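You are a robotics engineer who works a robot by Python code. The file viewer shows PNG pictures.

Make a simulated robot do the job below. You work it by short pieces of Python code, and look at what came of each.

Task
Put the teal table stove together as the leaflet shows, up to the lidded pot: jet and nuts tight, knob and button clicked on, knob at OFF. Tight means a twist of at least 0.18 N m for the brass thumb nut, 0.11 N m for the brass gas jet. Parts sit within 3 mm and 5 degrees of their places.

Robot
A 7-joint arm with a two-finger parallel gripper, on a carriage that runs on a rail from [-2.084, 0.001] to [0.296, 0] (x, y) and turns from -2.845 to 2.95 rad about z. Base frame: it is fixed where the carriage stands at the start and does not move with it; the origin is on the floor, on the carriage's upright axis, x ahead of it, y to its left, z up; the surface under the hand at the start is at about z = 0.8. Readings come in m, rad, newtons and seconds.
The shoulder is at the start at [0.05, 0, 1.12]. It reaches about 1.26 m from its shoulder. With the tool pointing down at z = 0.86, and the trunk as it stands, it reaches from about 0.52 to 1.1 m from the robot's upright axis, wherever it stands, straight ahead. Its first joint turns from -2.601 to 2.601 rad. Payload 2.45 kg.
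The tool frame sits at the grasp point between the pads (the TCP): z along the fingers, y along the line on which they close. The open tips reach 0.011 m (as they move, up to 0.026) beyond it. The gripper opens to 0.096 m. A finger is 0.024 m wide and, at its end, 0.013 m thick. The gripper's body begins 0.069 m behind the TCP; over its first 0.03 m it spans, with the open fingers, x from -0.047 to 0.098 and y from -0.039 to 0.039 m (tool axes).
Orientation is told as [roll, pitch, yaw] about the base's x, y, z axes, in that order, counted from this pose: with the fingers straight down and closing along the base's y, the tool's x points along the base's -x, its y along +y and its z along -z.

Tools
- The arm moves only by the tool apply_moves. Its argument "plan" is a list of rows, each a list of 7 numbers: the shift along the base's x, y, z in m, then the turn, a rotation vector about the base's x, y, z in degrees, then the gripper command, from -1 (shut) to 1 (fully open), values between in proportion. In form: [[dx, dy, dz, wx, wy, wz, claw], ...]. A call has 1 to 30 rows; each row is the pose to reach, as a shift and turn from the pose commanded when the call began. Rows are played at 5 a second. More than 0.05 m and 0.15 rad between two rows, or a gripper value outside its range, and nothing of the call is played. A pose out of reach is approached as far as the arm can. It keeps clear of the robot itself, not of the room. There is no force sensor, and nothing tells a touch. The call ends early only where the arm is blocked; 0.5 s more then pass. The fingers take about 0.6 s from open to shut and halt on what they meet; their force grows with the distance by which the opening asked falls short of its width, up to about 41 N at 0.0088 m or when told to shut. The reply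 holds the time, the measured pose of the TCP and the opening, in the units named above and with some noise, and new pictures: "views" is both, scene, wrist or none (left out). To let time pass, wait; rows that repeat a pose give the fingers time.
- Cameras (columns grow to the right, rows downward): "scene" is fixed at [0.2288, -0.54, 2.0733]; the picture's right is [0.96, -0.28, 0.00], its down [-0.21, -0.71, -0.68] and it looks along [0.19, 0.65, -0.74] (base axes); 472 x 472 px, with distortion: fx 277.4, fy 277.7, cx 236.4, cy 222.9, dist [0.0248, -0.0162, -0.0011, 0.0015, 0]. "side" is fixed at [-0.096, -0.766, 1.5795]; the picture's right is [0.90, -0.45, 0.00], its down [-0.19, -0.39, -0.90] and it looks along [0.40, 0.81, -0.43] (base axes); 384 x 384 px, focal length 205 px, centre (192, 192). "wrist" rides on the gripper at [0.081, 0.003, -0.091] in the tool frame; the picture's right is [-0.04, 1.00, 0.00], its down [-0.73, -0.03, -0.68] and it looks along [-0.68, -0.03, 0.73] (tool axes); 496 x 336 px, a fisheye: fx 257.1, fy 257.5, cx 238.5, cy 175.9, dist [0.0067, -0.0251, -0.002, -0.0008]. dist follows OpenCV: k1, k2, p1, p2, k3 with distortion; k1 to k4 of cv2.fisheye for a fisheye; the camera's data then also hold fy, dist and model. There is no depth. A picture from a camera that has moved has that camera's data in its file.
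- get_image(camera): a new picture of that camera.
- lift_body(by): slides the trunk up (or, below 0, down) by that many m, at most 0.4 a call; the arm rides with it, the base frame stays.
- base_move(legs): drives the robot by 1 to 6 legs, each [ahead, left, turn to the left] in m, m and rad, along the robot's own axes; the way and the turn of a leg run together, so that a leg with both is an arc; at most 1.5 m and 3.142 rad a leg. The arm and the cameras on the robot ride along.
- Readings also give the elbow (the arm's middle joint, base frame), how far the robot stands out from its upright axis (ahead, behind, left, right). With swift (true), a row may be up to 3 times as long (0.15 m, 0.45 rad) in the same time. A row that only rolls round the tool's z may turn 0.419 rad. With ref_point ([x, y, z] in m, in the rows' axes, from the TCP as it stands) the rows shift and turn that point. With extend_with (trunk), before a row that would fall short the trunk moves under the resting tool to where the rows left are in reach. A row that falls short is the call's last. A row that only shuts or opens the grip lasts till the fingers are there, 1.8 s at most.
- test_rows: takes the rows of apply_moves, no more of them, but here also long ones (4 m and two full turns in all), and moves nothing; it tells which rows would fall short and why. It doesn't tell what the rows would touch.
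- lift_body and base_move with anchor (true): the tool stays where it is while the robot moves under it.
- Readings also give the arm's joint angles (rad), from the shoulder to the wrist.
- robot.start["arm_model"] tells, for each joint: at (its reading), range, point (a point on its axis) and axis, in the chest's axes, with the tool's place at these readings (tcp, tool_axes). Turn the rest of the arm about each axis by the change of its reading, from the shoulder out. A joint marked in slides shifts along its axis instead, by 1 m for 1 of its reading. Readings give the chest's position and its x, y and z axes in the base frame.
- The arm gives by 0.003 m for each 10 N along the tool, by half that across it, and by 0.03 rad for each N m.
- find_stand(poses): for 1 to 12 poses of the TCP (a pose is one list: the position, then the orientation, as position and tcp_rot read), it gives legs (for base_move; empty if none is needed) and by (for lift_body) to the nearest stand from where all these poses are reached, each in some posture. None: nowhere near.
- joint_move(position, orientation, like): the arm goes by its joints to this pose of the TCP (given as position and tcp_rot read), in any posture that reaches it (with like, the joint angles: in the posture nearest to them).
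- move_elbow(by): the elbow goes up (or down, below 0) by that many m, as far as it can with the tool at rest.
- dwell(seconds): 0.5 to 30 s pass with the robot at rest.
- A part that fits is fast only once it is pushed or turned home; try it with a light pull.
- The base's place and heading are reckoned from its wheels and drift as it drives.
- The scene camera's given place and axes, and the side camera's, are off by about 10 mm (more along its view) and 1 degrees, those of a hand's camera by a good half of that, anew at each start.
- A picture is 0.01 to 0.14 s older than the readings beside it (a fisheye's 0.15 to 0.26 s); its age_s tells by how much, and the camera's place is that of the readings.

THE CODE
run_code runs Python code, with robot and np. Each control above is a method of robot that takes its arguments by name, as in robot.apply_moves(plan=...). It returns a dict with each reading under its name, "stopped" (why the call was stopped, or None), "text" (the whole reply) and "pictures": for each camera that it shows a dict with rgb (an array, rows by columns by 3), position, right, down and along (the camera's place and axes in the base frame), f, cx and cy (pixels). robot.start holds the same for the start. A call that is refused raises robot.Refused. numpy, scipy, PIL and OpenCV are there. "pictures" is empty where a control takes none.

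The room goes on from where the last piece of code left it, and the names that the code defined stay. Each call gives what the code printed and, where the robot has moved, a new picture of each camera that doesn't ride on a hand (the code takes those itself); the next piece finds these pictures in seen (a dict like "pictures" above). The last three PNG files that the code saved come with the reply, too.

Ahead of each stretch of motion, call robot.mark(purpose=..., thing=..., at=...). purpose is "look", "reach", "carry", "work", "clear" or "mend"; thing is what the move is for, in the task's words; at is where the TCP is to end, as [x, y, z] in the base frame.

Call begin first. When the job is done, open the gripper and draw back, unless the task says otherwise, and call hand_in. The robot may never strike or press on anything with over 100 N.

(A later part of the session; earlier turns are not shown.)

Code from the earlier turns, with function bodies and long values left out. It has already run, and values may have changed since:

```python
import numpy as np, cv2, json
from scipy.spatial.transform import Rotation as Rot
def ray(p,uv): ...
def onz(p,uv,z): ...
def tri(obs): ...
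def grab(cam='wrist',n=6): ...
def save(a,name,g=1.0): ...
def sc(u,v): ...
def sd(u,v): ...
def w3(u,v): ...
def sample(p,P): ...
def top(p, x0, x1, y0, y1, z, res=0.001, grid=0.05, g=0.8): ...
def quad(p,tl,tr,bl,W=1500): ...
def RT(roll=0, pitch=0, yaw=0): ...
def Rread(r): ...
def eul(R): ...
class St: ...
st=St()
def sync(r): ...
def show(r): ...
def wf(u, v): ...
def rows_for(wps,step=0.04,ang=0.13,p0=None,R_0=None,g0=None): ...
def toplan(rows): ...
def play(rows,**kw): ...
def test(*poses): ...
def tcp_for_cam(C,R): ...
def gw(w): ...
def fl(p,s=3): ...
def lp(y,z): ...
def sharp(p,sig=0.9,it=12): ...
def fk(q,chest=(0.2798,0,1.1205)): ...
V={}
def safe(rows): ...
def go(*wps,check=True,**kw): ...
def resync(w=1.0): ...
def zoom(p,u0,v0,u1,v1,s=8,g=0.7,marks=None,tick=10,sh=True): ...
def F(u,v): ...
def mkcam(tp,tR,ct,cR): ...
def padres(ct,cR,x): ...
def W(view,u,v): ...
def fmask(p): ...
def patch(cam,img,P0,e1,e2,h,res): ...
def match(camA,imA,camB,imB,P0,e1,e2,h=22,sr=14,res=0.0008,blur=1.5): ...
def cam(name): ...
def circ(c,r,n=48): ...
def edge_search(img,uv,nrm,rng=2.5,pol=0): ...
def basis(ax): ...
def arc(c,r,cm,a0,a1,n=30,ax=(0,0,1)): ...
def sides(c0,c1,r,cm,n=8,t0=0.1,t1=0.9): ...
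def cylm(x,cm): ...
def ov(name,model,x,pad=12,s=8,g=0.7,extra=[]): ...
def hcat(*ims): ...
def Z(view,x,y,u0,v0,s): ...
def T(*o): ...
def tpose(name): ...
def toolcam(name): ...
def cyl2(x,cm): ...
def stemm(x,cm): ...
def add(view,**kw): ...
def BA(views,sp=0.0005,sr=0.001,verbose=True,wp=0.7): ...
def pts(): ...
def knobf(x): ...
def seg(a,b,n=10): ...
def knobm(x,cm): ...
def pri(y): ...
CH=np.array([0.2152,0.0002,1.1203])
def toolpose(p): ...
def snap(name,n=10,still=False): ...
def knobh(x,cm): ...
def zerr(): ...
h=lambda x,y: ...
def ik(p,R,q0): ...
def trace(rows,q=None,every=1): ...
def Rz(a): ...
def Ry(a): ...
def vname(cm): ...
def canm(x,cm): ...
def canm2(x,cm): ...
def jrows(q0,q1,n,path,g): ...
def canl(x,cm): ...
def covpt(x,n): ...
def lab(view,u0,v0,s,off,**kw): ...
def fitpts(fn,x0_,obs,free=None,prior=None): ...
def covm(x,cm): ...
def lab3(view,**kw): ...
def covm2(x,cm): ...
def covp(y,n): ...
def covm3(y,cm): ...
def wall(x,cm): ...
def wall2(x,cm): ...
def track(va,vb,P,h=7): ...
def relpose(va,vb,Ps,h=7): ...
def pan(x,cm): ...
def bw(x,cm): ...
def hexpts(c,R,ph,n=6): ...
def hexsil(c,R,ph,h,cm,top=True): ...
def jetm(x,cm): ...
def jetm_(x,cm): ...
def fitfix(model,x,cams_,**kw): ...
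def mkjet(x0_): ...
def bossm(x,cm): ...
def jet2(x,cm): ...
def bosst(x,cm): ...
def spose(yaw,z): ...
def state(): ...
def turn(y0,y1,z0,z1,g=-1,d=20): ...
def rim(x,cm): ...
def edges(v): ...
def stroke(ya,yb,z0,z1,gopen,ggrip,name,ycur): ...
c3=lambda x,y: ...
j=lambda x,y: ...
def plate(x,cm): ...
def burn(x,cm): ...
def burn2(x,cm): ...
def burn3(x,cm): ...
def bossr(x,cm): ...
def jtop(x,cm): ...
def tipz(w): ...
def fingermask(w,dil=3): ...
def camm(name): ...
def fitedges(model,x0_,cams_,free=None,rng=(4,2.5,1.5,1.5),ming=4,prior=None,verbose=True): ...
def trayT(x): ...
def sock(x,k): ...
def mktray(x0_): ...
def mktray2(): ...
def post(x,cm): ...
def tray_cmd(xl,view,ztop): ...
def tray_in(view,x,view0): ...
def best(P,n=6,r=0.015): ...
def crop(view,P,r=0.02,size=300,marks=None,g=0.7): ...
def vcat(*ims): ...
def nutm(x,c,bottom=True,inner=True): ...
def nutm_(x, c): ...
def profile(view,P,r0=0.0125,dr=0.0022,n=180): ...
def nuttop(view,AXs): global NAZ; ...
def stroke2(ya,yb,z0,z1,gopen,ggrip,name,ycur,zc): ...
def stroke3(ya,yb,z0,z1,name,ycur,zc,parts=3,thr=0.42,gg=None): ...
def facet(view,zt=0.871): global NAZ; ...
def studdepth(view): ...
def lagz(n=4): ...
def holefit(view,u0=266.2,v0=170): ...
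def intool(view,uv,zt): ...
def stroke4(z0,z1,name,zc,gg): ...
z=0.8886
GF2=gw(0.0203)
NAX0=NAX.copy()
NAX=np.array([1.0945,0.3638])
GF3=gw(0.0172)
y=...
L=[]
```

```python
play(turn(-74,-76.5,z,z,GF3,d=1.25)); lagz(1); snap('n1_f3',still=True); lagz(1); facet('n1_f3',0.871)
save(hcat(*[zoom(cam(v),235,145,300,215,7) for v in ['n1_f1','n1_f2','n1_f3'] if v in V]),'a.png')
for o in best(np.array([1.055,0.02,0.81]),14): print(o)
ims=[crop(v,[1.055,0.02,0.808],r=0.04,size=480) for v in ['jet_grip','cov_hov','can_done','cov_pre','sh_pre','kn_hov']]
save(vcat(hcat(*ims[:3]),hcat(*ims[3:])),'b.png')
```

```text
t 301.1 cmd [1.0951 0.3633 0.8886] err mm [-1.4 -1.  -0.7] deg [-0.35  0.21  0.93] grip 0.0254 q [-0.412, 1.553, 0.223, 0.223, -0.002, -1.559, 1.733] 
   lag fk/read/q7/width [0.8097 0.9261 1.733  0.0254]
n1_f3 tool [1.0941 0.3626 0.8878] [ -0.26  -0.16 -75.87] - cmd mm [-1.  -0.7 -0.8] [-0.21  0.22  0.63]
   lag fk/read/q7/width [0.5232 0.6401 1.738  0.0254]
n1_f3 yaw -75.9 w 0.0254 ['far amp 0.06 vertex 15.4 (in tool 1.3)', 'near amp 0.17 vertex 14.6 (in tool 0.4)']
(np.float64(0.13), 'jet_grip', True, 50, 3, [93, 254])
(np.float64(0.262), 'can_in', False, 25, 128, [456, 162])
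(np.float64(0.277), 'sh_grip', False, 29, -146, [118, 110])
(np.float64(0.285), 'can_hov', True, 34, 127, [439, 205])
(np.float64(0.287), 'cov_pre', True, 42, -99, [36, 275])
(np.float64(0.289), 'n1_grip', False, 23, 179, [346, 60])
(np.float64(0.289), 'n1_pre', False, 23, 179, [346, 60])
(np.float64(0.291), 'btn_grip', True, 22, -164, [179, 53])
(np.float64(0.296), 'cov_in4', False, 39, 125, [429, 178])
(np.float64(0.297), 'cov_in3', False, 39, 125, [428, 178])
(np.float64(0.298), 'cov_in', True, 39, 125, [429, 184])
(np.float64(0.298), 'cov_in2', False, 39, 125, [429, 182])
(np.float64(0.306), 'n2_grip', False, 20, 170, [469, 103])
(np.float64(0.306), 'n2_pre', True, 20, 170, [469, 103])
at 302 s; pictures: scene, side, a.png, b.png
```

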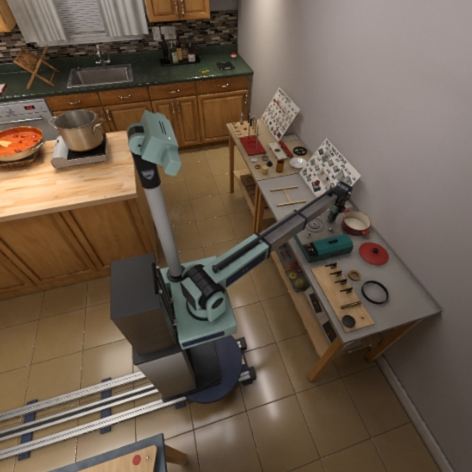

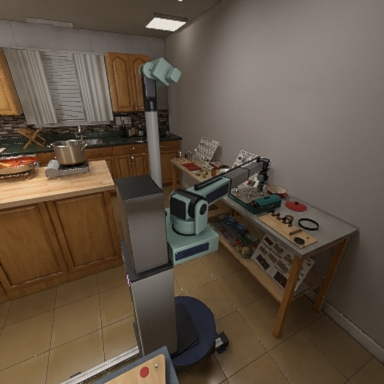

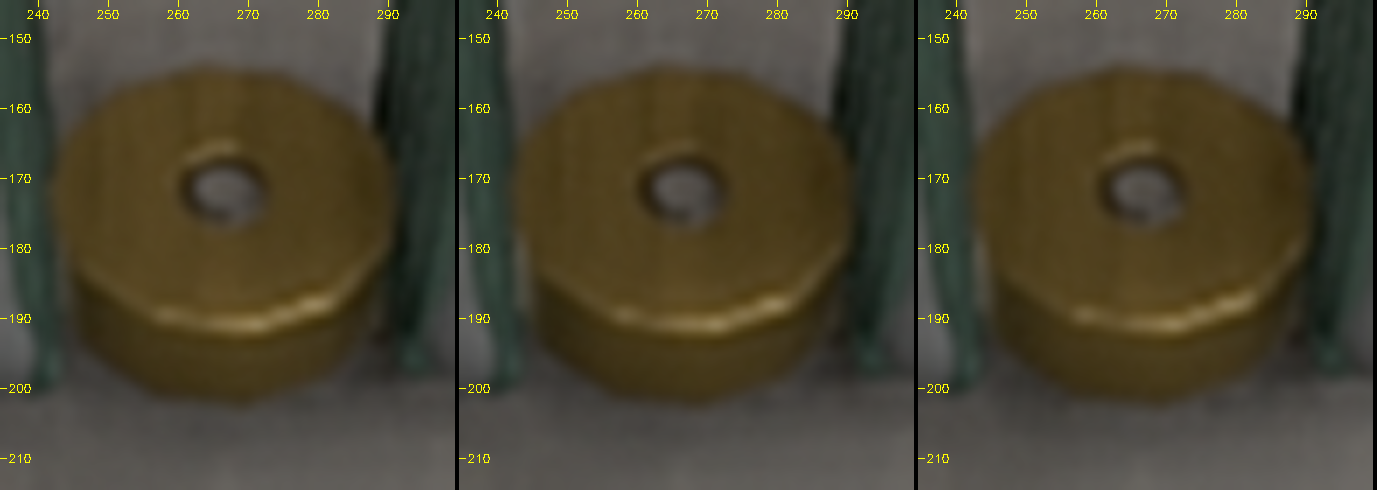

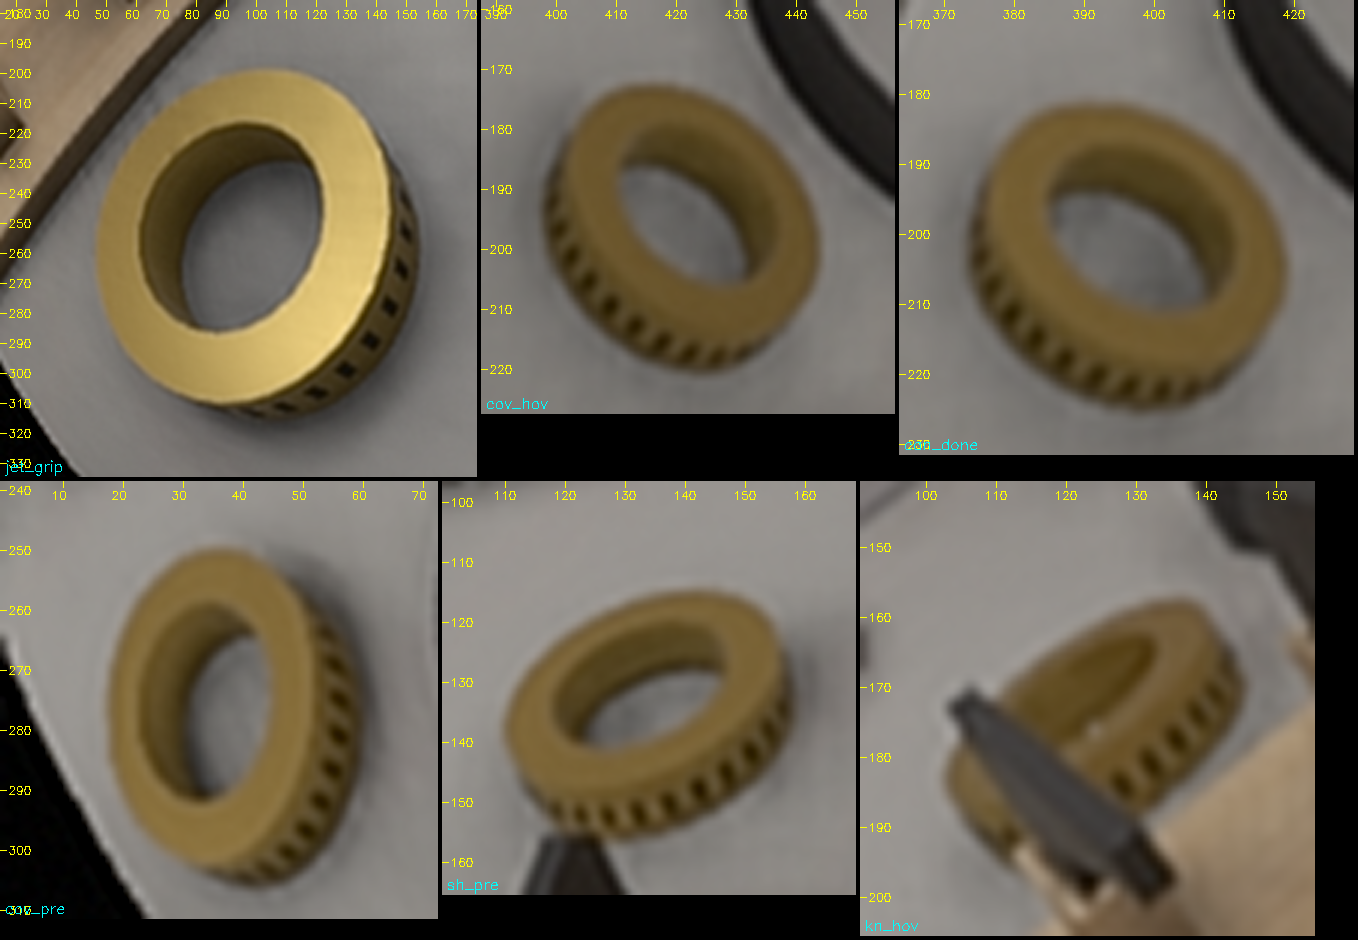

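```python
def arcs(cen,r,c,a0,a1,n=24):
    az=np.arctan2(c['position'][1]-cen[1],c['position'][0]-cen[0]); a=az+np.radians(np.linspace(a0,a1,n))
    return np.c_[cen[0]+r*np.cos(a),cen[1]+r*np.sin(a),np.full(n,cen[2])]
def ringm(x,c):
    cx,cy,zt,ro,ri,zb=x[:6]
    return [arcs([cx,cy,zt],ro,c,105,255,30),arcs([cx,cy,zt],ri,c,-60,60),arcs([cx,cy,zt],ri,c,130,230),arcs([cx,cy,zb],ri,c,135,225)]
vs=['jet_grip','cov_hov','can_done','cov_pre','sh_pre']
T(('jet_grip',F(92.5,251.5)),('cov_hov',F(424,193)),('can_done',F(398.5,199)),('cov_pre',F(34,275)),('sh_pre',F(133,130)))
xfr=fitedges(ringm,[1.055,0.02,0.812,0.029,0.019,0.80],[cam(v) for v in vs],rng=(4,3,2,1.5))
ims=[crop(v,[1.055,0.02,0.808],r=0.04,size=480,marks=ringm(xfr,cam(v))+[arcs([xfr[0],xfr[1],xfr[5]],xfr[3],cam(v),-70,70)]) for v in vs]
save(vcat(hcat(*ims[:3]),hcat(*ims[3:])),'b.png')
```

```text
[1.0536 0.0204 0.8114] [[2.5, 0.8], [0.3, 0.7], [0.8, 0.4], [-0.4, -0.6], [-0.2, -0.5]]
fit [1.0535 0.0207 0.8121 0.0289 0.0183 0.7985] med res px 0.18 n 510
at 302 s; pictures: b.png
```

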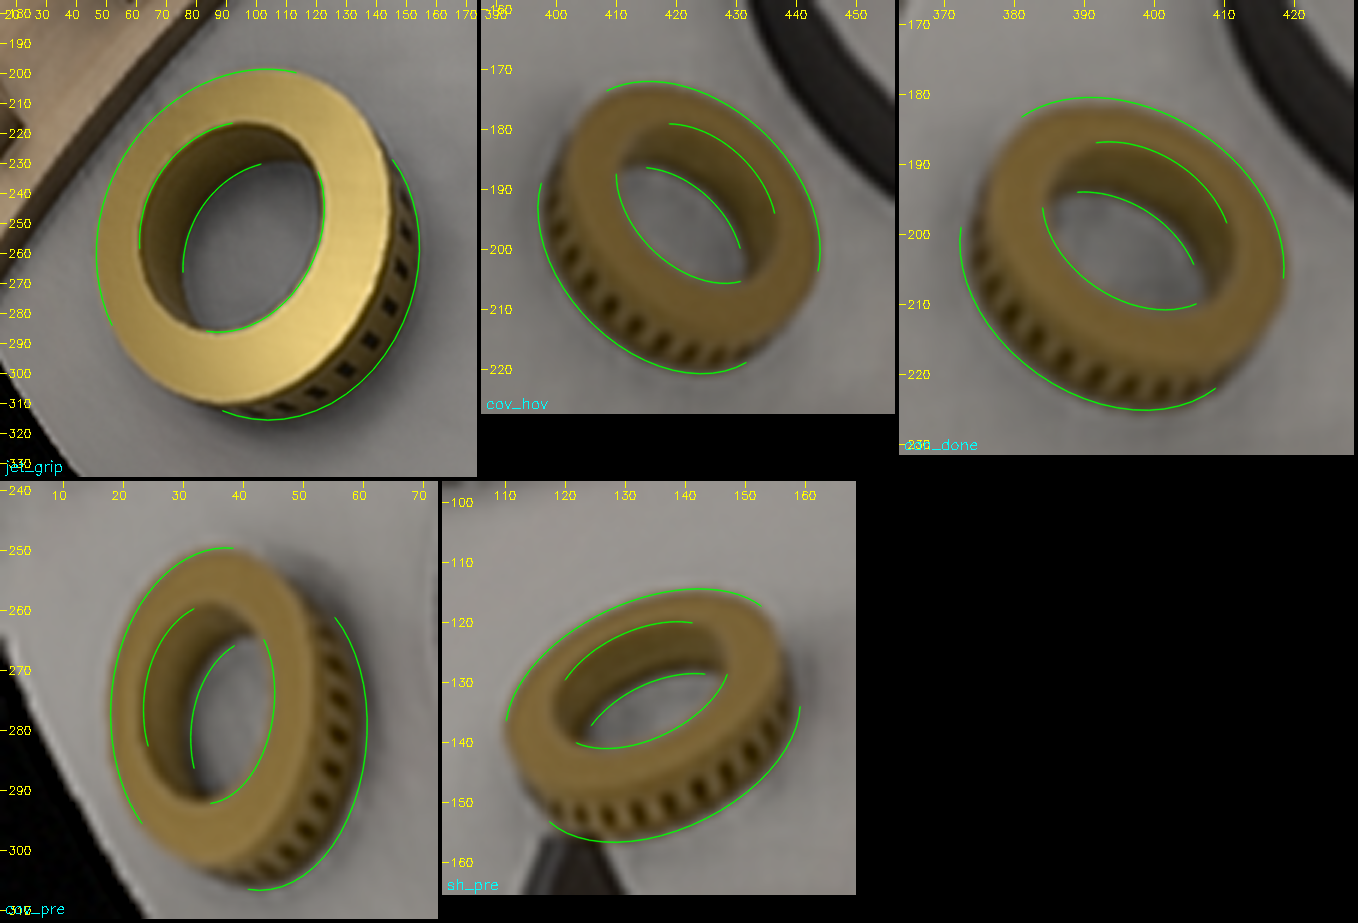

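```python
def bossm(x,c):
    cx,cy,zt,rb,zd,rd=x[:6]
    return [arcs([cx,cy,zt],rb,c,-80,80),arcs([cx,cy,zt],rb,c,110,250),arcs([cx,cy,zd],rb,c,-60,60),arcs([cx,cy,zd],rd,c,-70,70),arcs([cx,cy,zt],0.006,c,0,350)]
vs=['n1_f1','n1_t2','n2_t1','n2_t4','tr_seat','n1_hov','n2_f2']
for v in ['n1_f1','n2_t1','tr_seat']:
    x=fitedges(bossm,[0.9867,0.3642,0.8665,0.018,0.8605,0.029],[camm(v)],free=[0,1,3,4,5],rng=(3,2,1.5))
xb=fitedges(bossm,[0.9867,0.3642,0.8665,0.018,0.8605,0.029],[camm(v) for v in vs],rng=(3,2,1.5))
ims=[crop(v,[0.9867,0.3642,0.862],r=0.036,size=480,marks=bossm(xb,cam(v))) for v in ['n1_f1','n2_t1','tr_seat']]
save(hcat(*ims),'a.png')
for o in best(np.array([0.887,-0.19,0.812]),8): print('cap',o)
for o in best(np.array([1.10,-0.09,0.81]),12): print('wind',o)
ims=[crop(v,[0.887,-0.19,0.812],r=0.045,size=480) for v in ['sh_pre','sh_grip','C','btn_grip','kn_hov','n2_done']]
save(vcat(hcat(*ims[:3]),hcat(*ims[3:])),'b.png')
ims=[crop(v,[1.10,-0.09,0.81],r=0.068,size=480) for v in ['cov_pre','n1_pre','C','sh_pre','B','n2_done']]
save(vcat(hcat(*ims[:3]),hcat(*ims[3:])),'c.png')
```

```text
fit [0.9858 0.3644 0.8665 0.0176 0.8609 0.029 ] med res px 0.12 n 120
fit [0.9856 0.3638 0.8665 0.0178 0.8613 0.0292] med res px 0.16 n 81
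fit [0.9861 0.3638 0.8665 0.0179 0.861  0.0293] med res px 0.10 n 120
fit [0.9859 0.364  0.8665 0.0179 0.8611 0.0294] med res px 0.33 n 622
cap (np.float64(0.156), 'sh_grip', False, 58, 114, [391, 272])
cap (np.float64(0.196), 'btn_grip', True, 33, 124, [448, 158])
cap (np.float64(0.197), 'sh_pre', True, 62, 121, [363, 272])
cap (np.float64(0.208), 'C', True, 48, 124, [404, 218])
cap (np.float64(0.3), 'kn_grip', False, 17, 117, [331, 74])
cap (np.float64(0.311), 'kn_hov', True, 21, 119, [329, 89])
cap (np.float64(0.57), 'tr_seat', False, 16, 93, [431, 54])
cap (np.float64(0.573), 'tr_in', False, 17, 93, [430, 59])
wind (np.float64(0.177), 'cov_grip', False, 51, -102, [79, 293])
wind (np.float64(0.23), 'cov_pre', True, 56, -128, [133, 248])
wind (np.float64(0.274), 'bu_grip', False, 27, -150, [129, 95])
wind (np.float64(0.281), 'can_pre', False, 74, 88, [182, 49])
wind (np.float64(0.282), 'sh_grip', False, 29, -174, [226, 78])
wind (np.float64(0.283), 'bu_pre', False, 30, -150, [134, 109])
wind (np.float64(0.315), 'sh_pre', True, 34, -175, [229, 102])
wind (np.float64(0.326), 'btn_grip', True, 19, 173, [276, 34])
wind (np.float64(0.331), 'C', True, 28, 177, [258, 75])
wind (np.float64(0.35), 'n1_grip', False, 18, 160, [430, 70])
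wind (np.float64(0.35), 'n1_pre', False, 18, 160, [430, 70])
wind (np.float64(0.387), 'can_hov', True, 24, 122, [476, 173])
at 302 s; pictures: a.png, b.png, c.png
```

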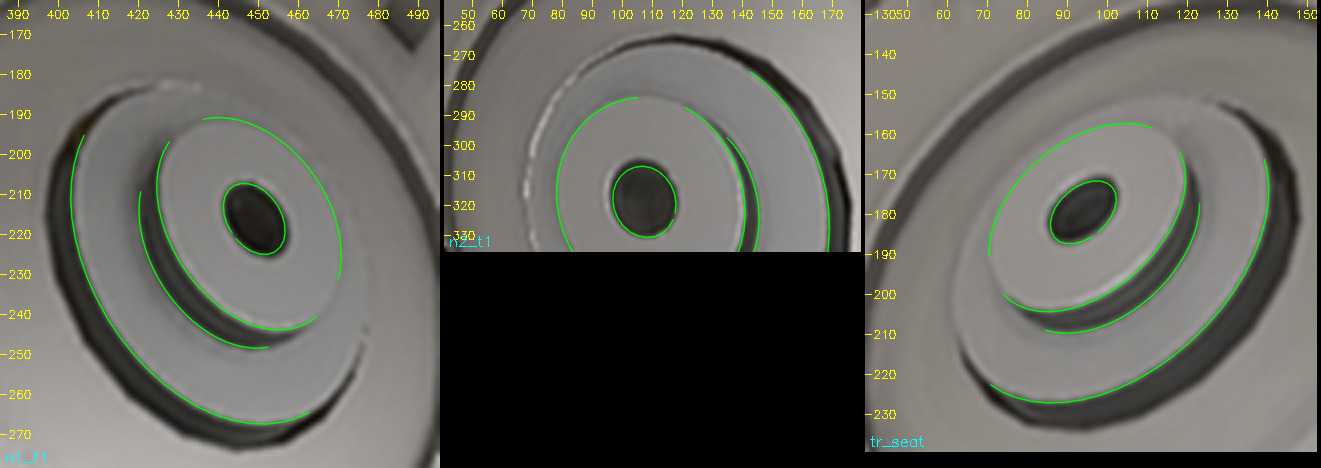

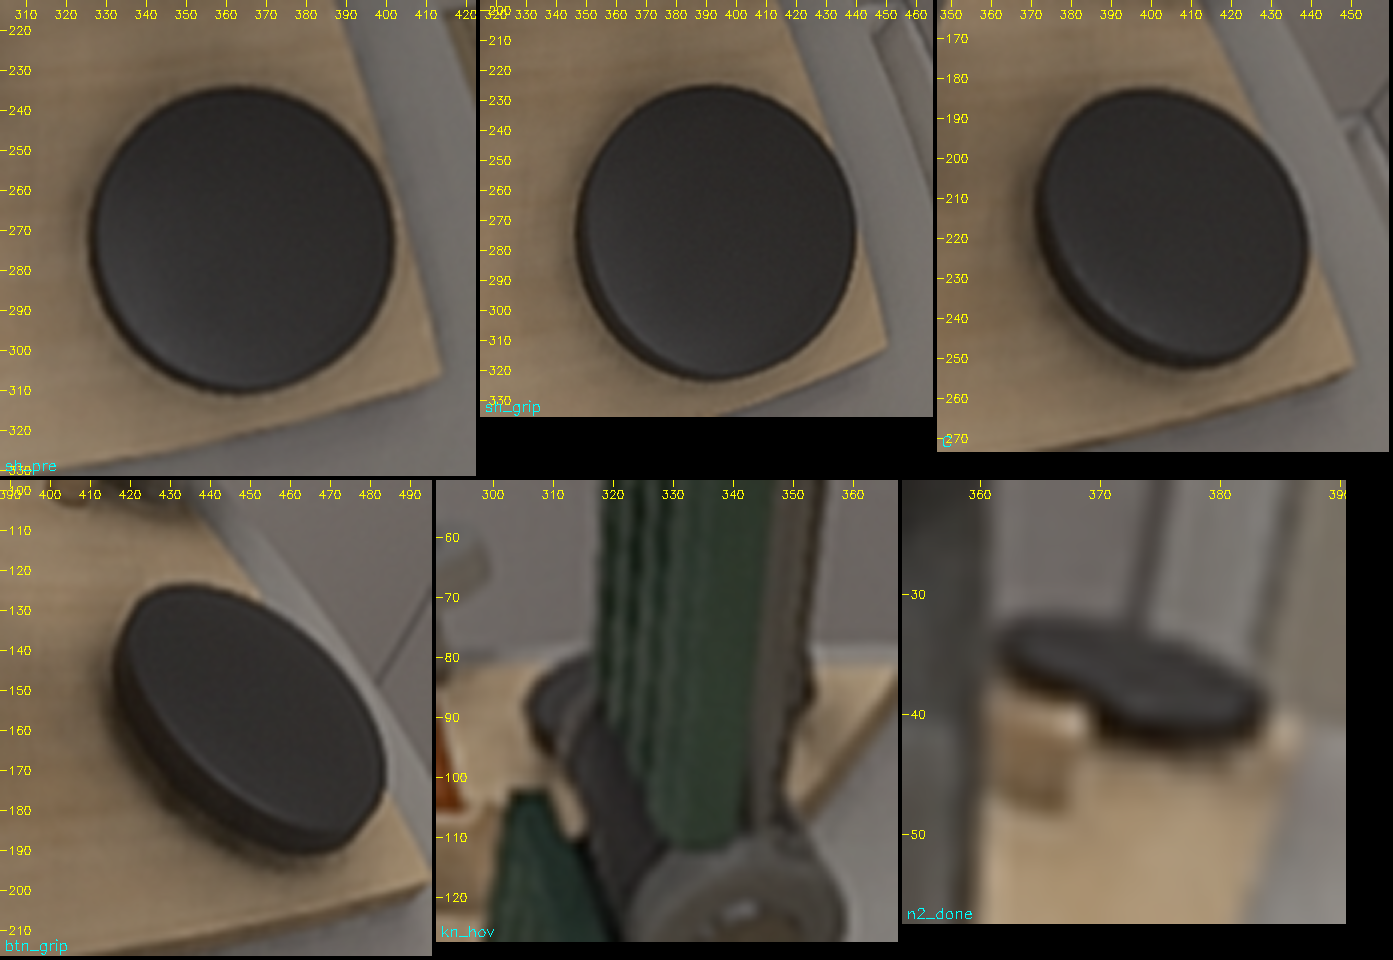

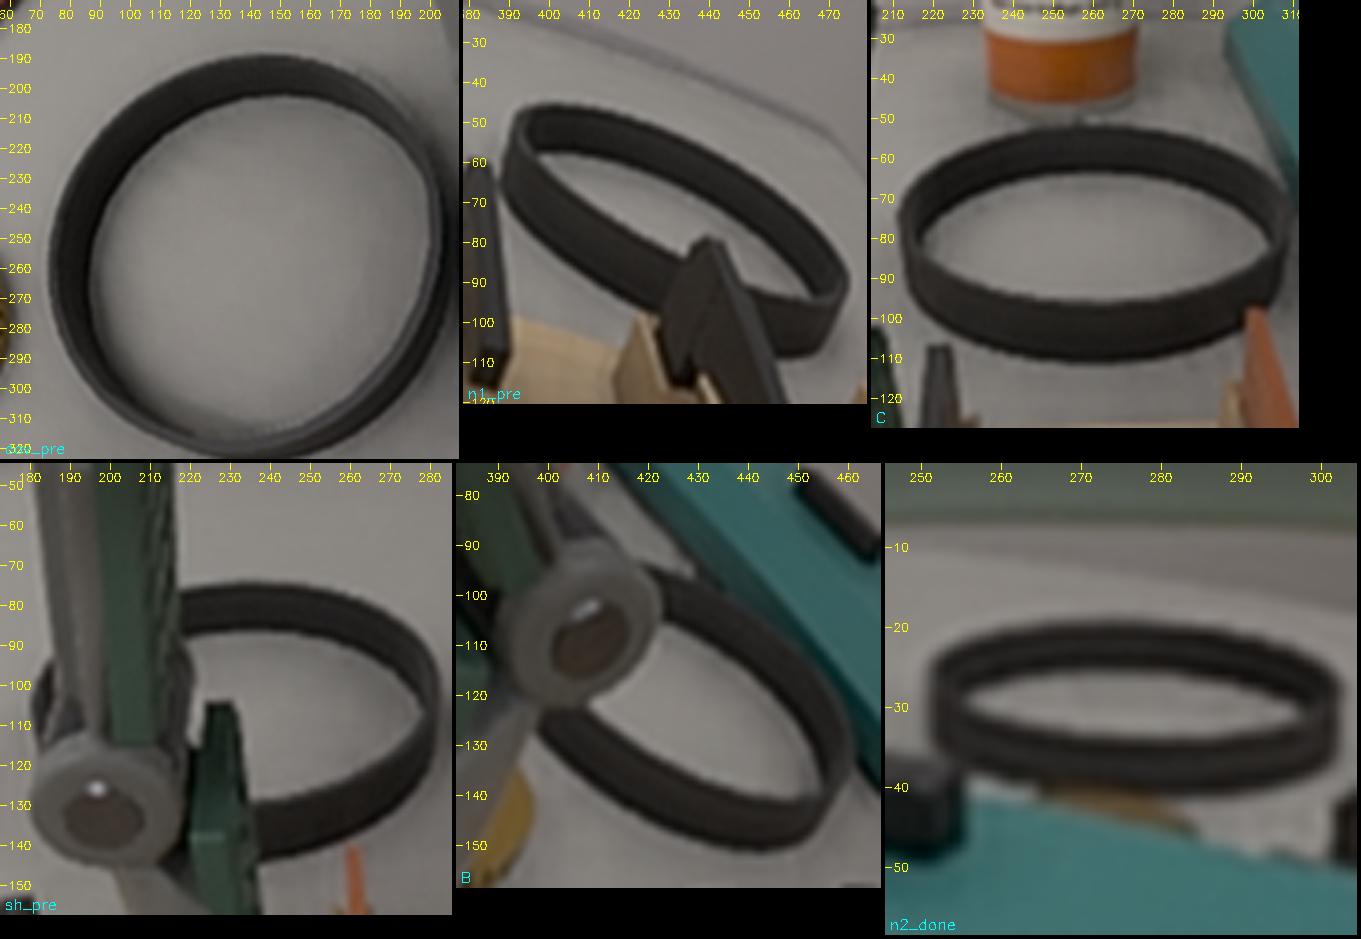

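```python
def capm(x,c):
    cx,cy,zt,r,zb=x[:5]
    return [arcs([cx,cy,zt],r,c,110,250,30),arcs([cx,cy,zb],r,c,-70,70,30),arcs([cx,cy,zt],r,c,-50,50)]
vs=['sh_pre','sh_grip','C','btn_grip']
T(('sh_pre',F(365,271)),('C',F(406.5,216.5)),('btn_grip',F(451,154)))
xcap=fitedges(capm,[0.887,-0.19,0.816,0.029,0.810],[cam(v) for v in vs],rng=(5,4,3,2,1.5),ming=2)
ims=[crop(v,[0.887,-0.19,0.812],r=0.045,size=380,marks=capm(xcap,cam(v))) for v in vs]
save(hcat(*ims),'a.png')
def windm(x,c):
    cx,cy,zt,ro,ri,zb=x[:6]
    return [arcs([cx,cy,zt],ro,c,110,250,40),arcs([cx,cy,zb],ro,c,-65,65,40),arcs([cx,cy,zt],ri,c,-60,60,40),arcs([cx,cy,zb],ri,c,125,235,40)]
T(('cov_pre',F(137,255)),('C',F(261,74)),('n1_pre',F(433,66)))
vs=['cov_pre','C','n1_pre','cov_grip']
xw=fitedges(windm,[1.103,-0.098,0.817,0.061,0.058,0.799],[camm(v) for v in vs],rng=(6,5,4,3,2,1.5))
ims=[crop(v,[xw[0],xw[1],0.81],r=0.075,size=480,marks=windm(xw,cam(v))) for v in vs]
save(vcat(hcat(*ims[:2]),hcat(*ims[2:])),'b.png')
```

```text
[ 0.8858 -0.1894  0.817 ] [[-0.2, -0.4], [0.2, 0.6], [0.0, -0.3]]
fit [ 0.8843 -0.1879  0.822   0.0295  0.8221] med res px 0.49 n 336
[ 1.0942 -0.0935  0.8154] [[4.0, 3.1], [-0.3, 0.8], [-1.5, -3.5]]
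fit [ 1.0964 -0.0927  0.8179  0.0612  0.0578  0.7992] med res px 0.17 n 544
at 302 s; pictures: a.png, b.png
```

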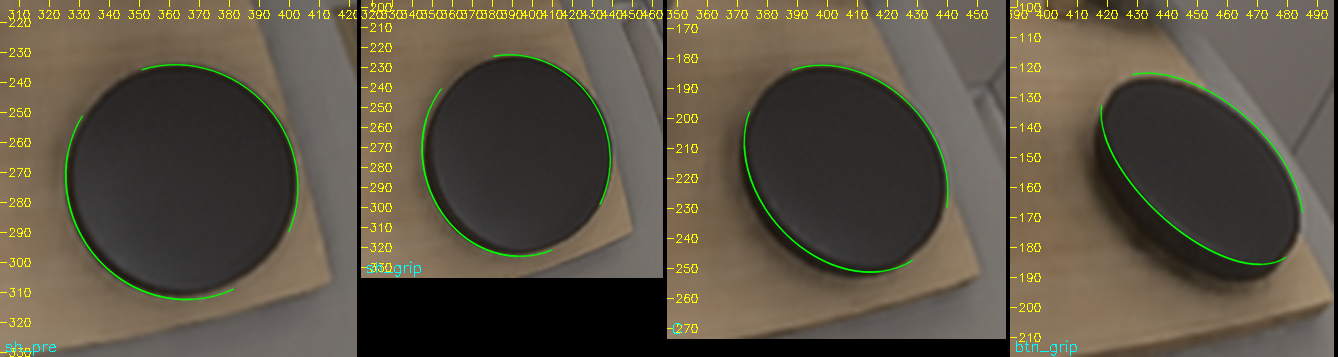

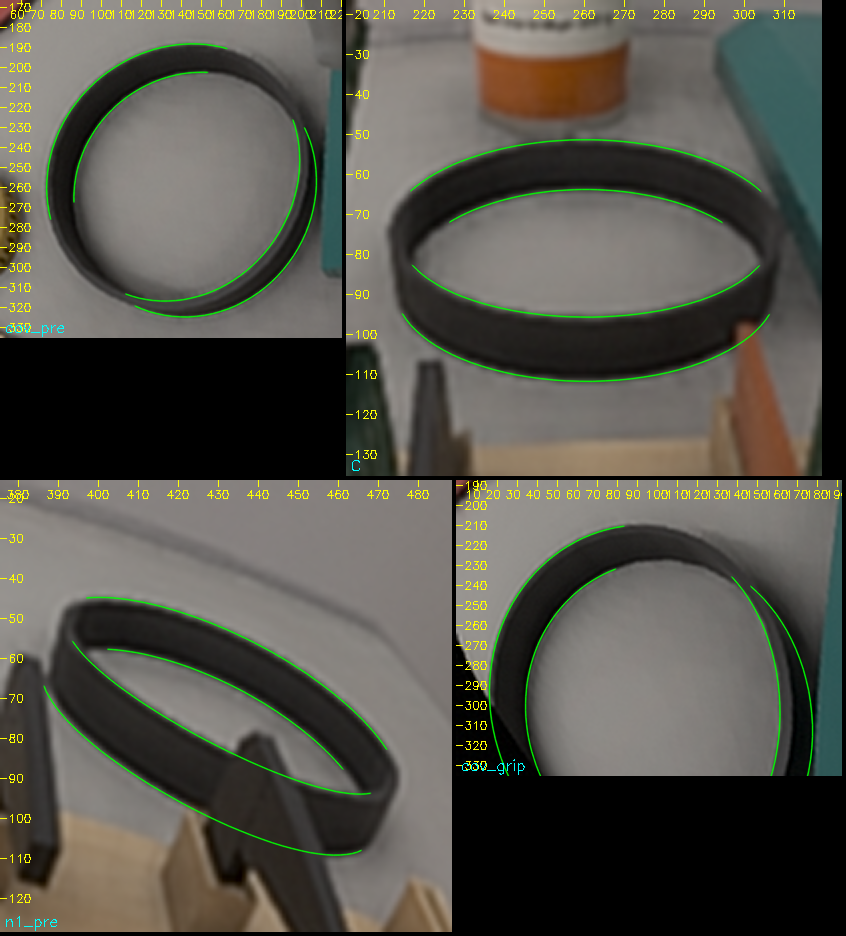

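```python
robot.mark(purpose='clear',thing='brass thumb nut',at=[1.09,0.3633,0.915])
gN=gw(0.036)
go((None,None,gN))
AX=np.array([0.878,0.3636,0]); z=0.889
robot.mark(purpose='reach',thing='brass thumb nut',at=[0.878,0.3636,z])
go(([1.0945,0.3633,0.908],RT(0,0,-75),gN,0.02),([1.07,0.3633,0.918],RT(0,0,-73),gN),([0.90,0.3636,0.918],RT(0,0,-59),gN),([0.878,0.3636,0.908],RT(0,0,-57),gN),(*spose(-57,z),gN,0.01))
snap('nf_pre'); state()
NAX=NAX0
robot.mark(purpose='work',thing='brass thumb nut',at=[0.878,0.3636,z])
GF3=gw(0.016)
play([(*spose(-57,z),GF3)]); lagz(1); snap('nf_0'); facet('nf_0',0.871)
play(turn(-57,-63,z,z,GF3,d=1.5)); lagz(1); snap('nf_1',still=True); lagz(1); facet('nf_1',0.871)
save(hcat(*[zoom(cam(v),235,145,300,215,7) for v in ['nf_pre','nf_0','nf_1'] if v in V]),'a.png')
```

```text
t 303.2 cmd [1.0951 0.3633 0.8886] err mm [-1.   0.6  0.2] deg [0.26 0.12 0.24] grip 0.0356 q [-0.41, 1.555, 0.223, 0.223, 0.005, -1.555, 1.745] 
t 305.6 cmd [0.878  0.3636 0.889 ] err mm [-0.2  0.9 -0.6] deg [ 0.11 -0.06  0.05] grip 0.0356 q [-0.536, 1.55, 0.126, 0.126, 0.0, -1.55, 1.531] 
nf_pre tool [0.8773 0.3647 0.8888] [  0.06   0.04 -56.99] - cmd mm [-0.7  1.1 -0.2] [ 0.07 -0.03  0.01]
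   z 0.8887  dxyz [-0.5  0.4 -0.3] lag deg [ 0.04 -0.03  0.01] q7 1.531
t 306.7 cmd [0.878  0.3636 0.889 ] err mm [-0.2  0.8  0.6] deg [ 0.11 -0.27  0.11] grip 0.0241 q [-0.536, 1.55, 0.126, 0.126, 0.0, -1.546, 1.531] 
   lag fk/read/q7/width [-0.0135  0.1054  1.531   0.0241]
nf_0 tool [0.8778 0.365  0.889 ] [  0.26  -0.01 -56.94] - cmd mm [-0.2  1.4 -0. ] [ 0.13 -0.23  0.06]
nf_0 yaw -56.9 w 0.0241 ['far amp 0.05 vertex 6.9 (in tool 3.9)', 'near amp 0.12 vertex 10.1 (in tool 7.1)']
t 307.9 cmd [0.878  0.3636 0.889 ] err mm [-0.2  0.9  0.6] deg [0.15 0.08 0.83] grip 0.0241 q [-0.534, 1.55, 0.126, 0.126, 0.002, -1.55, 1.62] 
   lag fk/read/q7/width [0.7702 0.8341 1.62   0.0241]
nf_1 tool [0.8778 0.3642 0.8888] [  0.1    0.12 -62.36] - cmd mm [-0.2  0.6 -0.2] [ 0.15 -0.03  0.64]
   lag fk/read/q7/width [0.4836 0.7194 1.625  0.0241]
nf_1 yaw -62.4 w 0.0241 ['far amp 0.02 vertex 7.1 (in tool 9.4)', 'near amp 0.11 vertex 5.0 (in tool 7.3)']
at 308 s; pictures: scene, side, a.png
```

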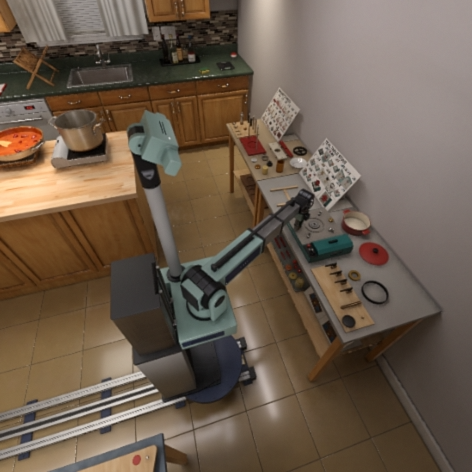

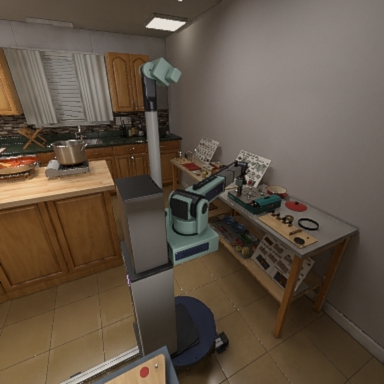

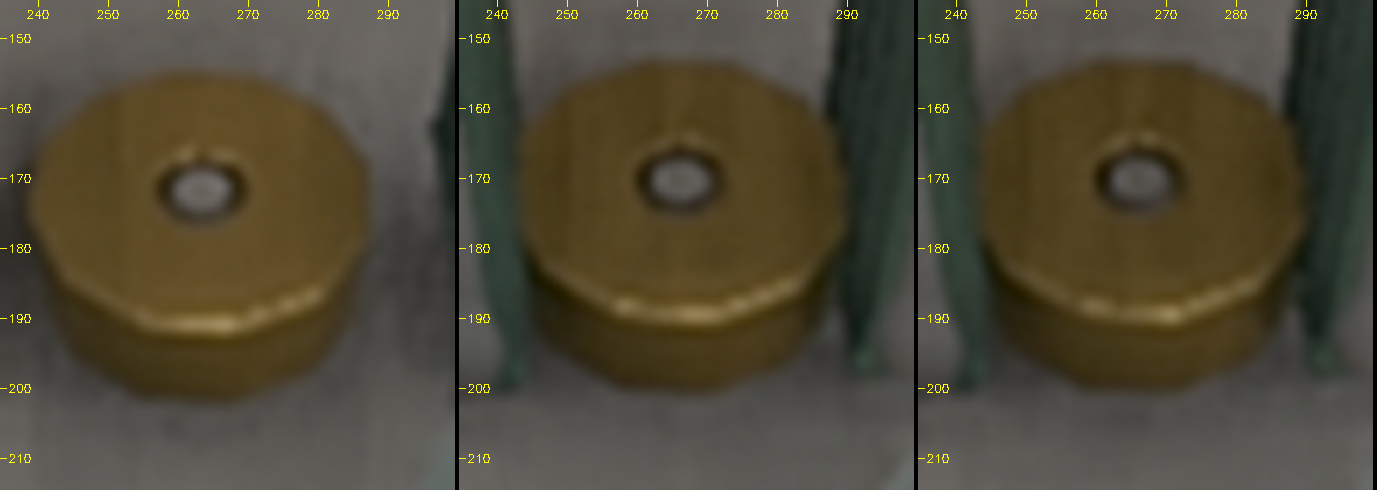

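```python
robot.mark(purpose='clear',thing='brass thumb nut',at=[0.88,0.36,0.92])
go((None,None,gN))
gR=gw(0.073); pg=np.r_[xfr[:2],0.8262]+[0.0005,-0.0005,0]
robot.mark(purpose='reach',thing='flame ring',at=list(map(float,pg)))
Rg=RT(0,0,-45)
go(([0.879,0.362,0.912],RT(0,0,-62),gN,0.025),([0.905,0.315,0.938],RT(0,0,-59),gw(0.05)),([1.02,0.09,0.938],RT(0,0,-48),gR),([1.051,0.026,0.905],Rg,gR),([pg[0],pg[1],0.86],Rg,gR,0.025),(pg,Rg,gR,0.012))
snap('fr_pre',still=True); state()
c=camm('fr_pre'); x=fitedges(ringm,xfr,[c],free=[0,1,3,4,5],rng=(3,2,1.5)); tp,tR=tpose('fr_pre'); print('in tool',tR.T@(x[:3]-tp))
save(fl(sharp(V['fr_pre'])),'a.png',0.7)
```

```text
t 309.2 cmd [0.878  0.3636 0.889 ] err mm [-2.  -0.2 -0.4] deg [ 0.08 -0.03  0.03] grip 0.0361 q [-0.534, 1.55, 0.126, 0.126, 0.002, -1.548, 1.634] 
t 313.1 cmd [1.054  0.0202 0.8262] err mm [ 0.5  1.7 -1.3] deg [-0.08  0.08  0.25] grip 0.0724 q [-0.026, 1.471, 0.168, 0.168, -0.003, -1.471, 0.81] 
fr_pre tool [1.0538 0.0211 0.8248] [ -0.11  -0.08 -44.84] - cmd mm [-0.2  0.9 -1.4] [-0.13  0.02  0.16]
   z 0.8248  dxyz [-0.3  0.6 -1.4] lag deg [-0.14  0.02  0.15] q7 0.81
fit [1.0528 0.0198 0.8121 0.029  0.0185 0.7983] med res px 0.04 n 102
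in tool [-0.0002 -0.0016  0.0127]
at 314 s; pictures: scene, side, a.png
```

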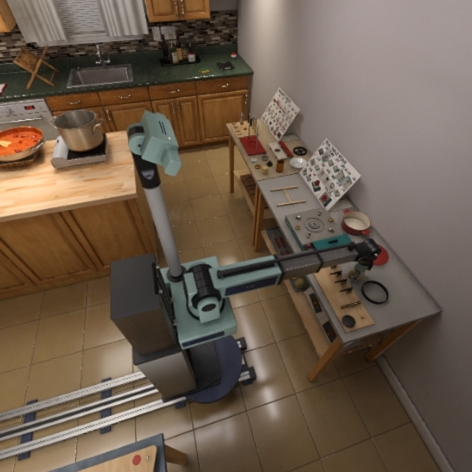

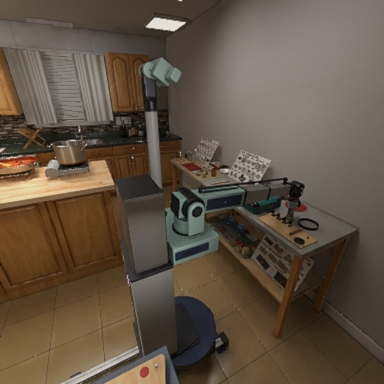

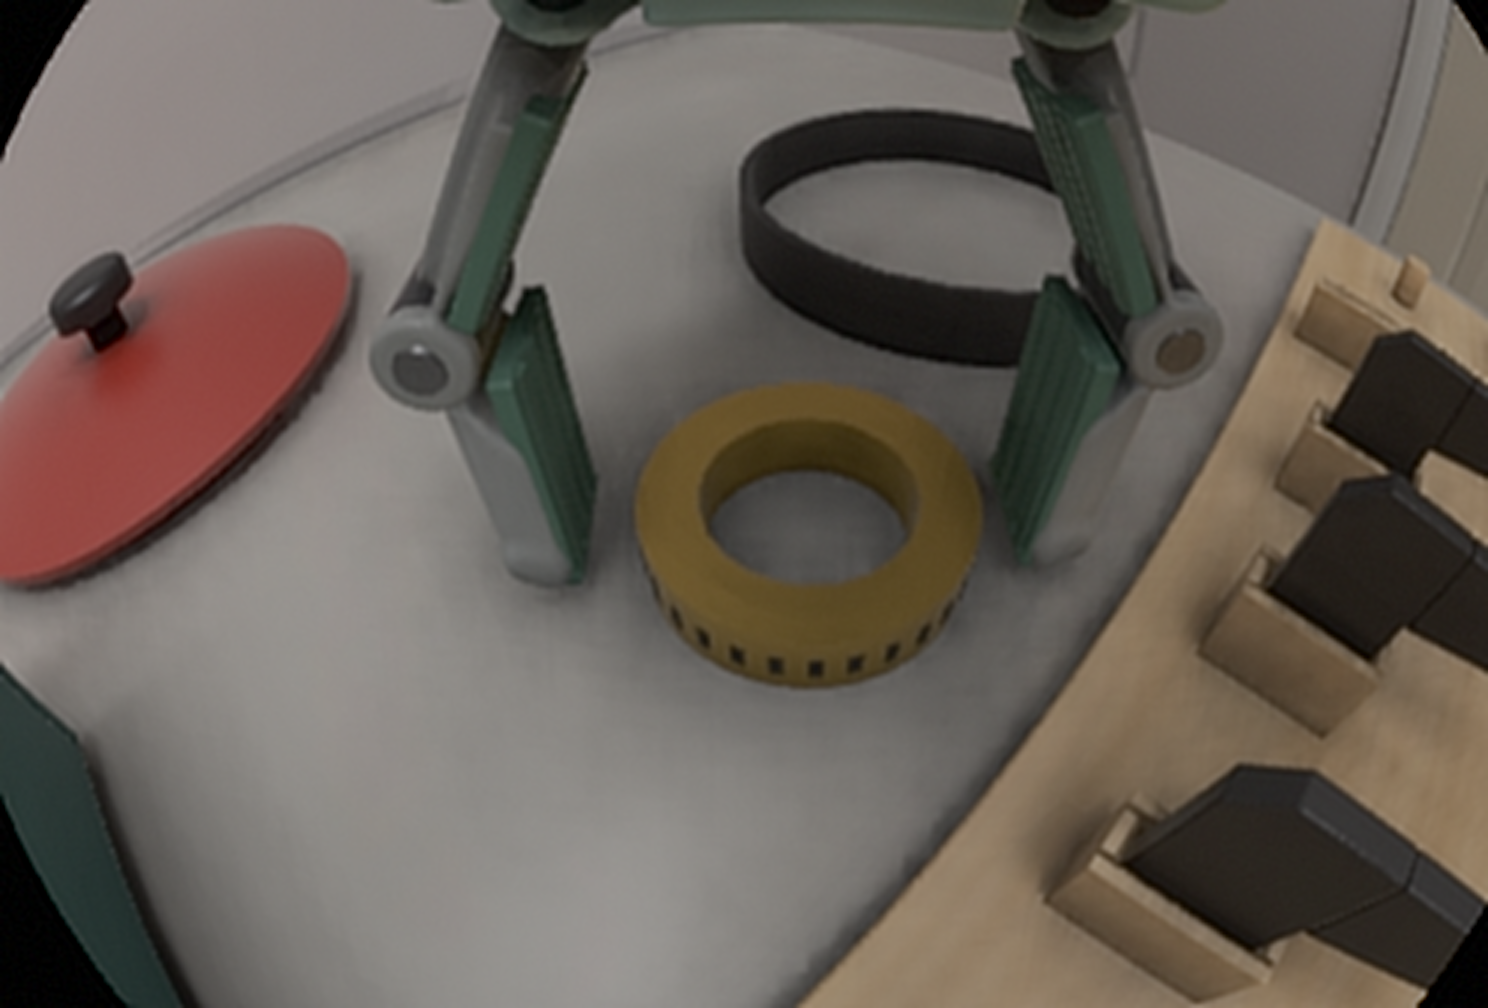

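```python
go((st.p+st.R[:,1]*-0.0012+[0,0,0.0005],None,-1)); snap('fr_grip')
c=camm('fr_grip'); x=fitedges(ringm,xfr,[c],free=[0,1,3,4,5],rng=(3,2,1.5)); tp,tR=tpose('fr_grip'); frT=tR.T@(x[:3]-tp); print('in tool',frT)
BU=np.array([0.9861,0.3640,0.8665])
ph=np.r_[BU[:2],0.8972]-Rg@[frT[0],frT[1],0]+[0.0003,-0.0007,0]
robot.mark(purpose='carry',thing='flame ring',at=[float(ph[0]),float(ph[1]),0.887])
go((st.p+[0,0.002,0.03],Rg,-1,0.02),([1.047,0.05,0.91],Rg,-1),([1.035,0.115,0.94],Rg,-1),([0.998,0.30,0.94],Rg,-1),([0.988,0.356,0.922],Rg,-1),(ph,Rg,-1,0.009))
snap('fr_hov',still=True); state()
save(fl(sharp(V['fr_hov'])),'a.png',0.7)
c=cam('fr_hov'); tp,tR=tpose('fr_hov'); x2=x.copy(); x2[:3]=tp+tR@frT; x2[5]=x2[2]-(x[2]-x[5])
save(crop('fr_hov',[BU[0],BU[1],0.872],r=0.042,size=1000,marks=ringm(x2,c)+[circ(BU,0.0179),circ(BU,0.006),circ(BU-[0,0,0.0055],0.0293)]),'b.png'); print(x2)
```

```text
t 314.6 cmd [1.0531 0.0194 0.8267] err mm [ 0.7  1.6 -0.3] deg [-0.08  0.08  0.25] grip 0.0571 q [-0.024, 1.473, 0.166, 0.166, -0.003, -1.473, 0.808] 
fr_grip tool [1.0534 0.0199 0.826 ] [ -0.1   -0.08 -44.82] - cmd mm [ 0.2  0.5 -0.7] [-0.12  0.01  0.18]
fit [1.0532 0.0198 0.8121 0.0291 0.0185 0.7983] med res px 0.06 n 96
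in tool [ 0.0001 -0.0002  0.0139]
t 318.3 cmd [0.9866 0.3634 0.8972] err mm [ 0.7 -1.7 -0.4] deg [-0.16 -0.    0.25] grip 0.0571 q [-0.464, 1.562, 0.175, 0.175, -0.003, -1.564, 1.25] 
fr_hov tool [0.9883 0.3626 0.8964] [ -0.13  -0.09 -44.82] - cmd mm [ 1.8 -0.8 -0.8] [-0.16  0.03  0.18]
   z 0.8967  dxyz [ 2.  -1.6 -0.5] lag deg [-0.16  0.04  0.14] q7 1.248
[0.9881 0.3625 0.8824 0.0291 0.0185 0.8687]
at 319 s; pictures: scene, side, a.png, b.png
```

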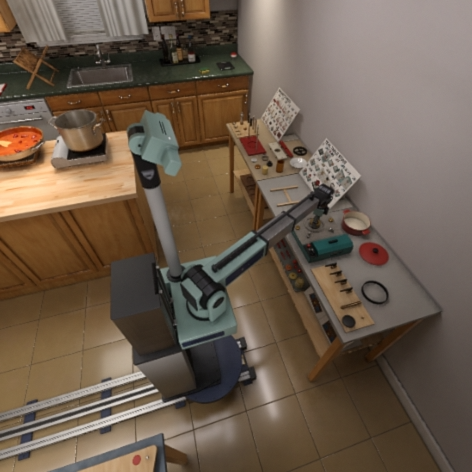

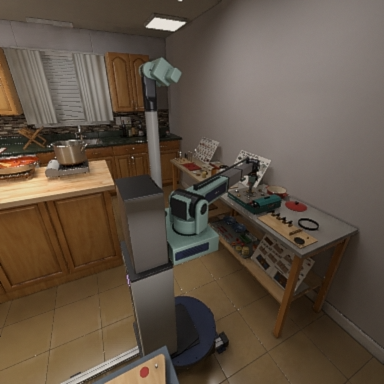

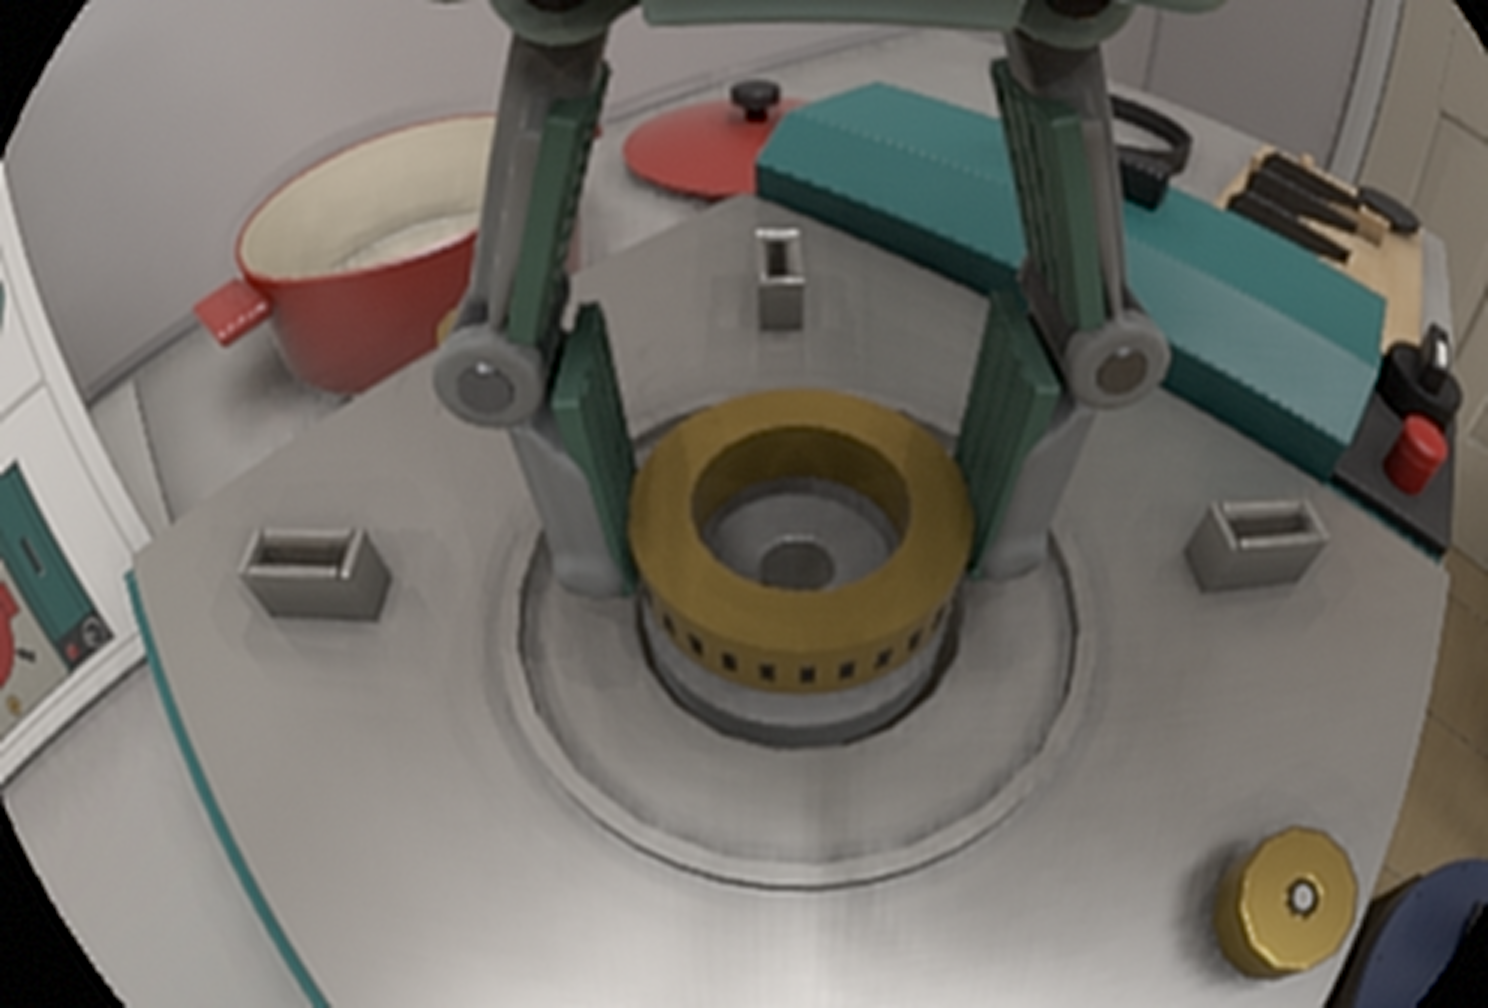

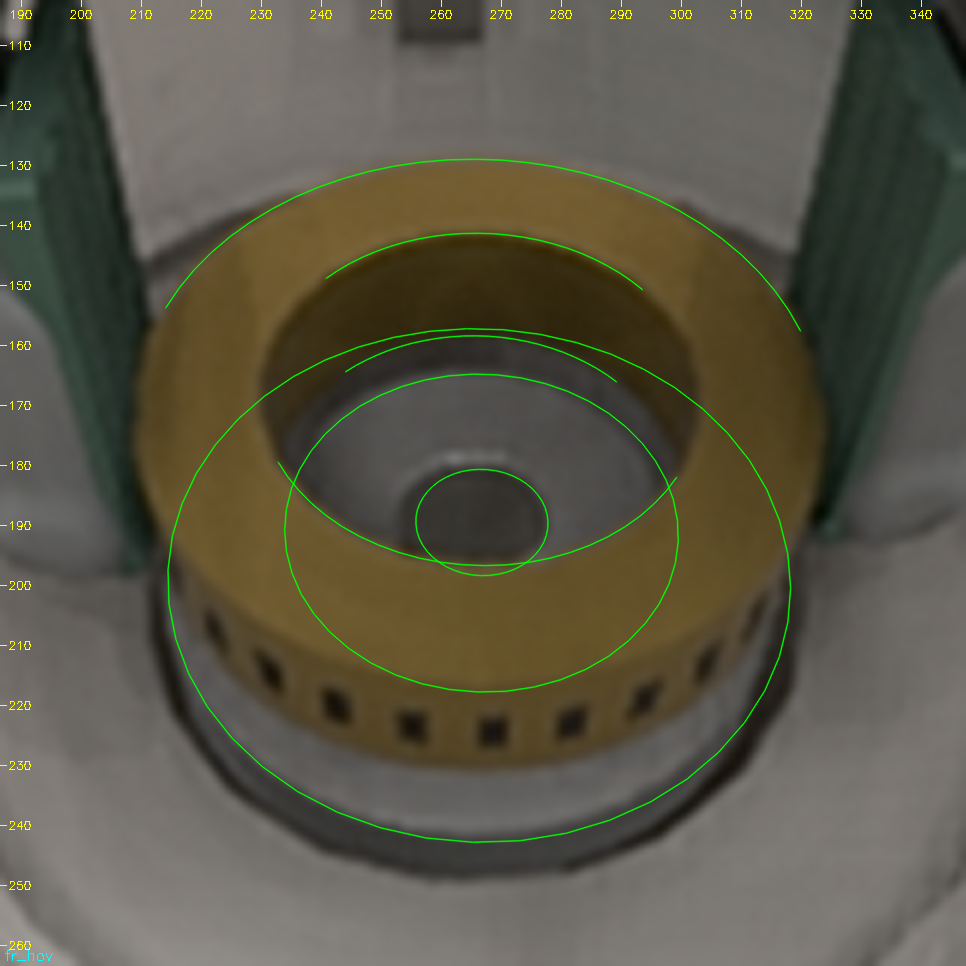

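```python
def bum(x,c):
    cx,cy,zt,rh=x[:4]
    return [arcs([cx,cy,zt],0.0179,c,135,225),arcs([cx,cy,zt],rh,c,70,130,10),arcs([cx,cy,zt],rh,c,230,290,10),arcs([cx,cy,zt-0.0055],0.0293,c,-65,65,40)]
c=cam('fr_hov')
xb2=fitedges(bum,[0.9864,0.3645,0.8665,0.0065],[c],free=[0,1,3],rng=(2,1.5,1.2),ming=1.5)
xb3=fitedges(bum,xb2,[c],free=[0,1,2,3],rng=(1.5,1.2),ming=1.5)
x3=fitedges(ringm,x2,[camm('fr_hov')],free=[0,1],rng=(2,1.5))
print('offset mm',(xb2[:2]-x3[:2])*1000)
save(crop('fr_hov',[BU[0],BU[1],0.872],r=0.042,size=1000,marks=bum(xb2,c)),'b.png')
```

```text
fit [0.9871 0.3641 0.8665 0.0066] med res px 0.27 n 84
fit [0.9875 0.3637 0.8655 0.0068] med res px 0.11 n 84
fit [0.9882 0.3624 0.8824 0.0291 0.0185 0.8687] med res px 0.09 n 89
offset mm [-1.0102  1.6355]
at 319 s; pictures: b.png
```

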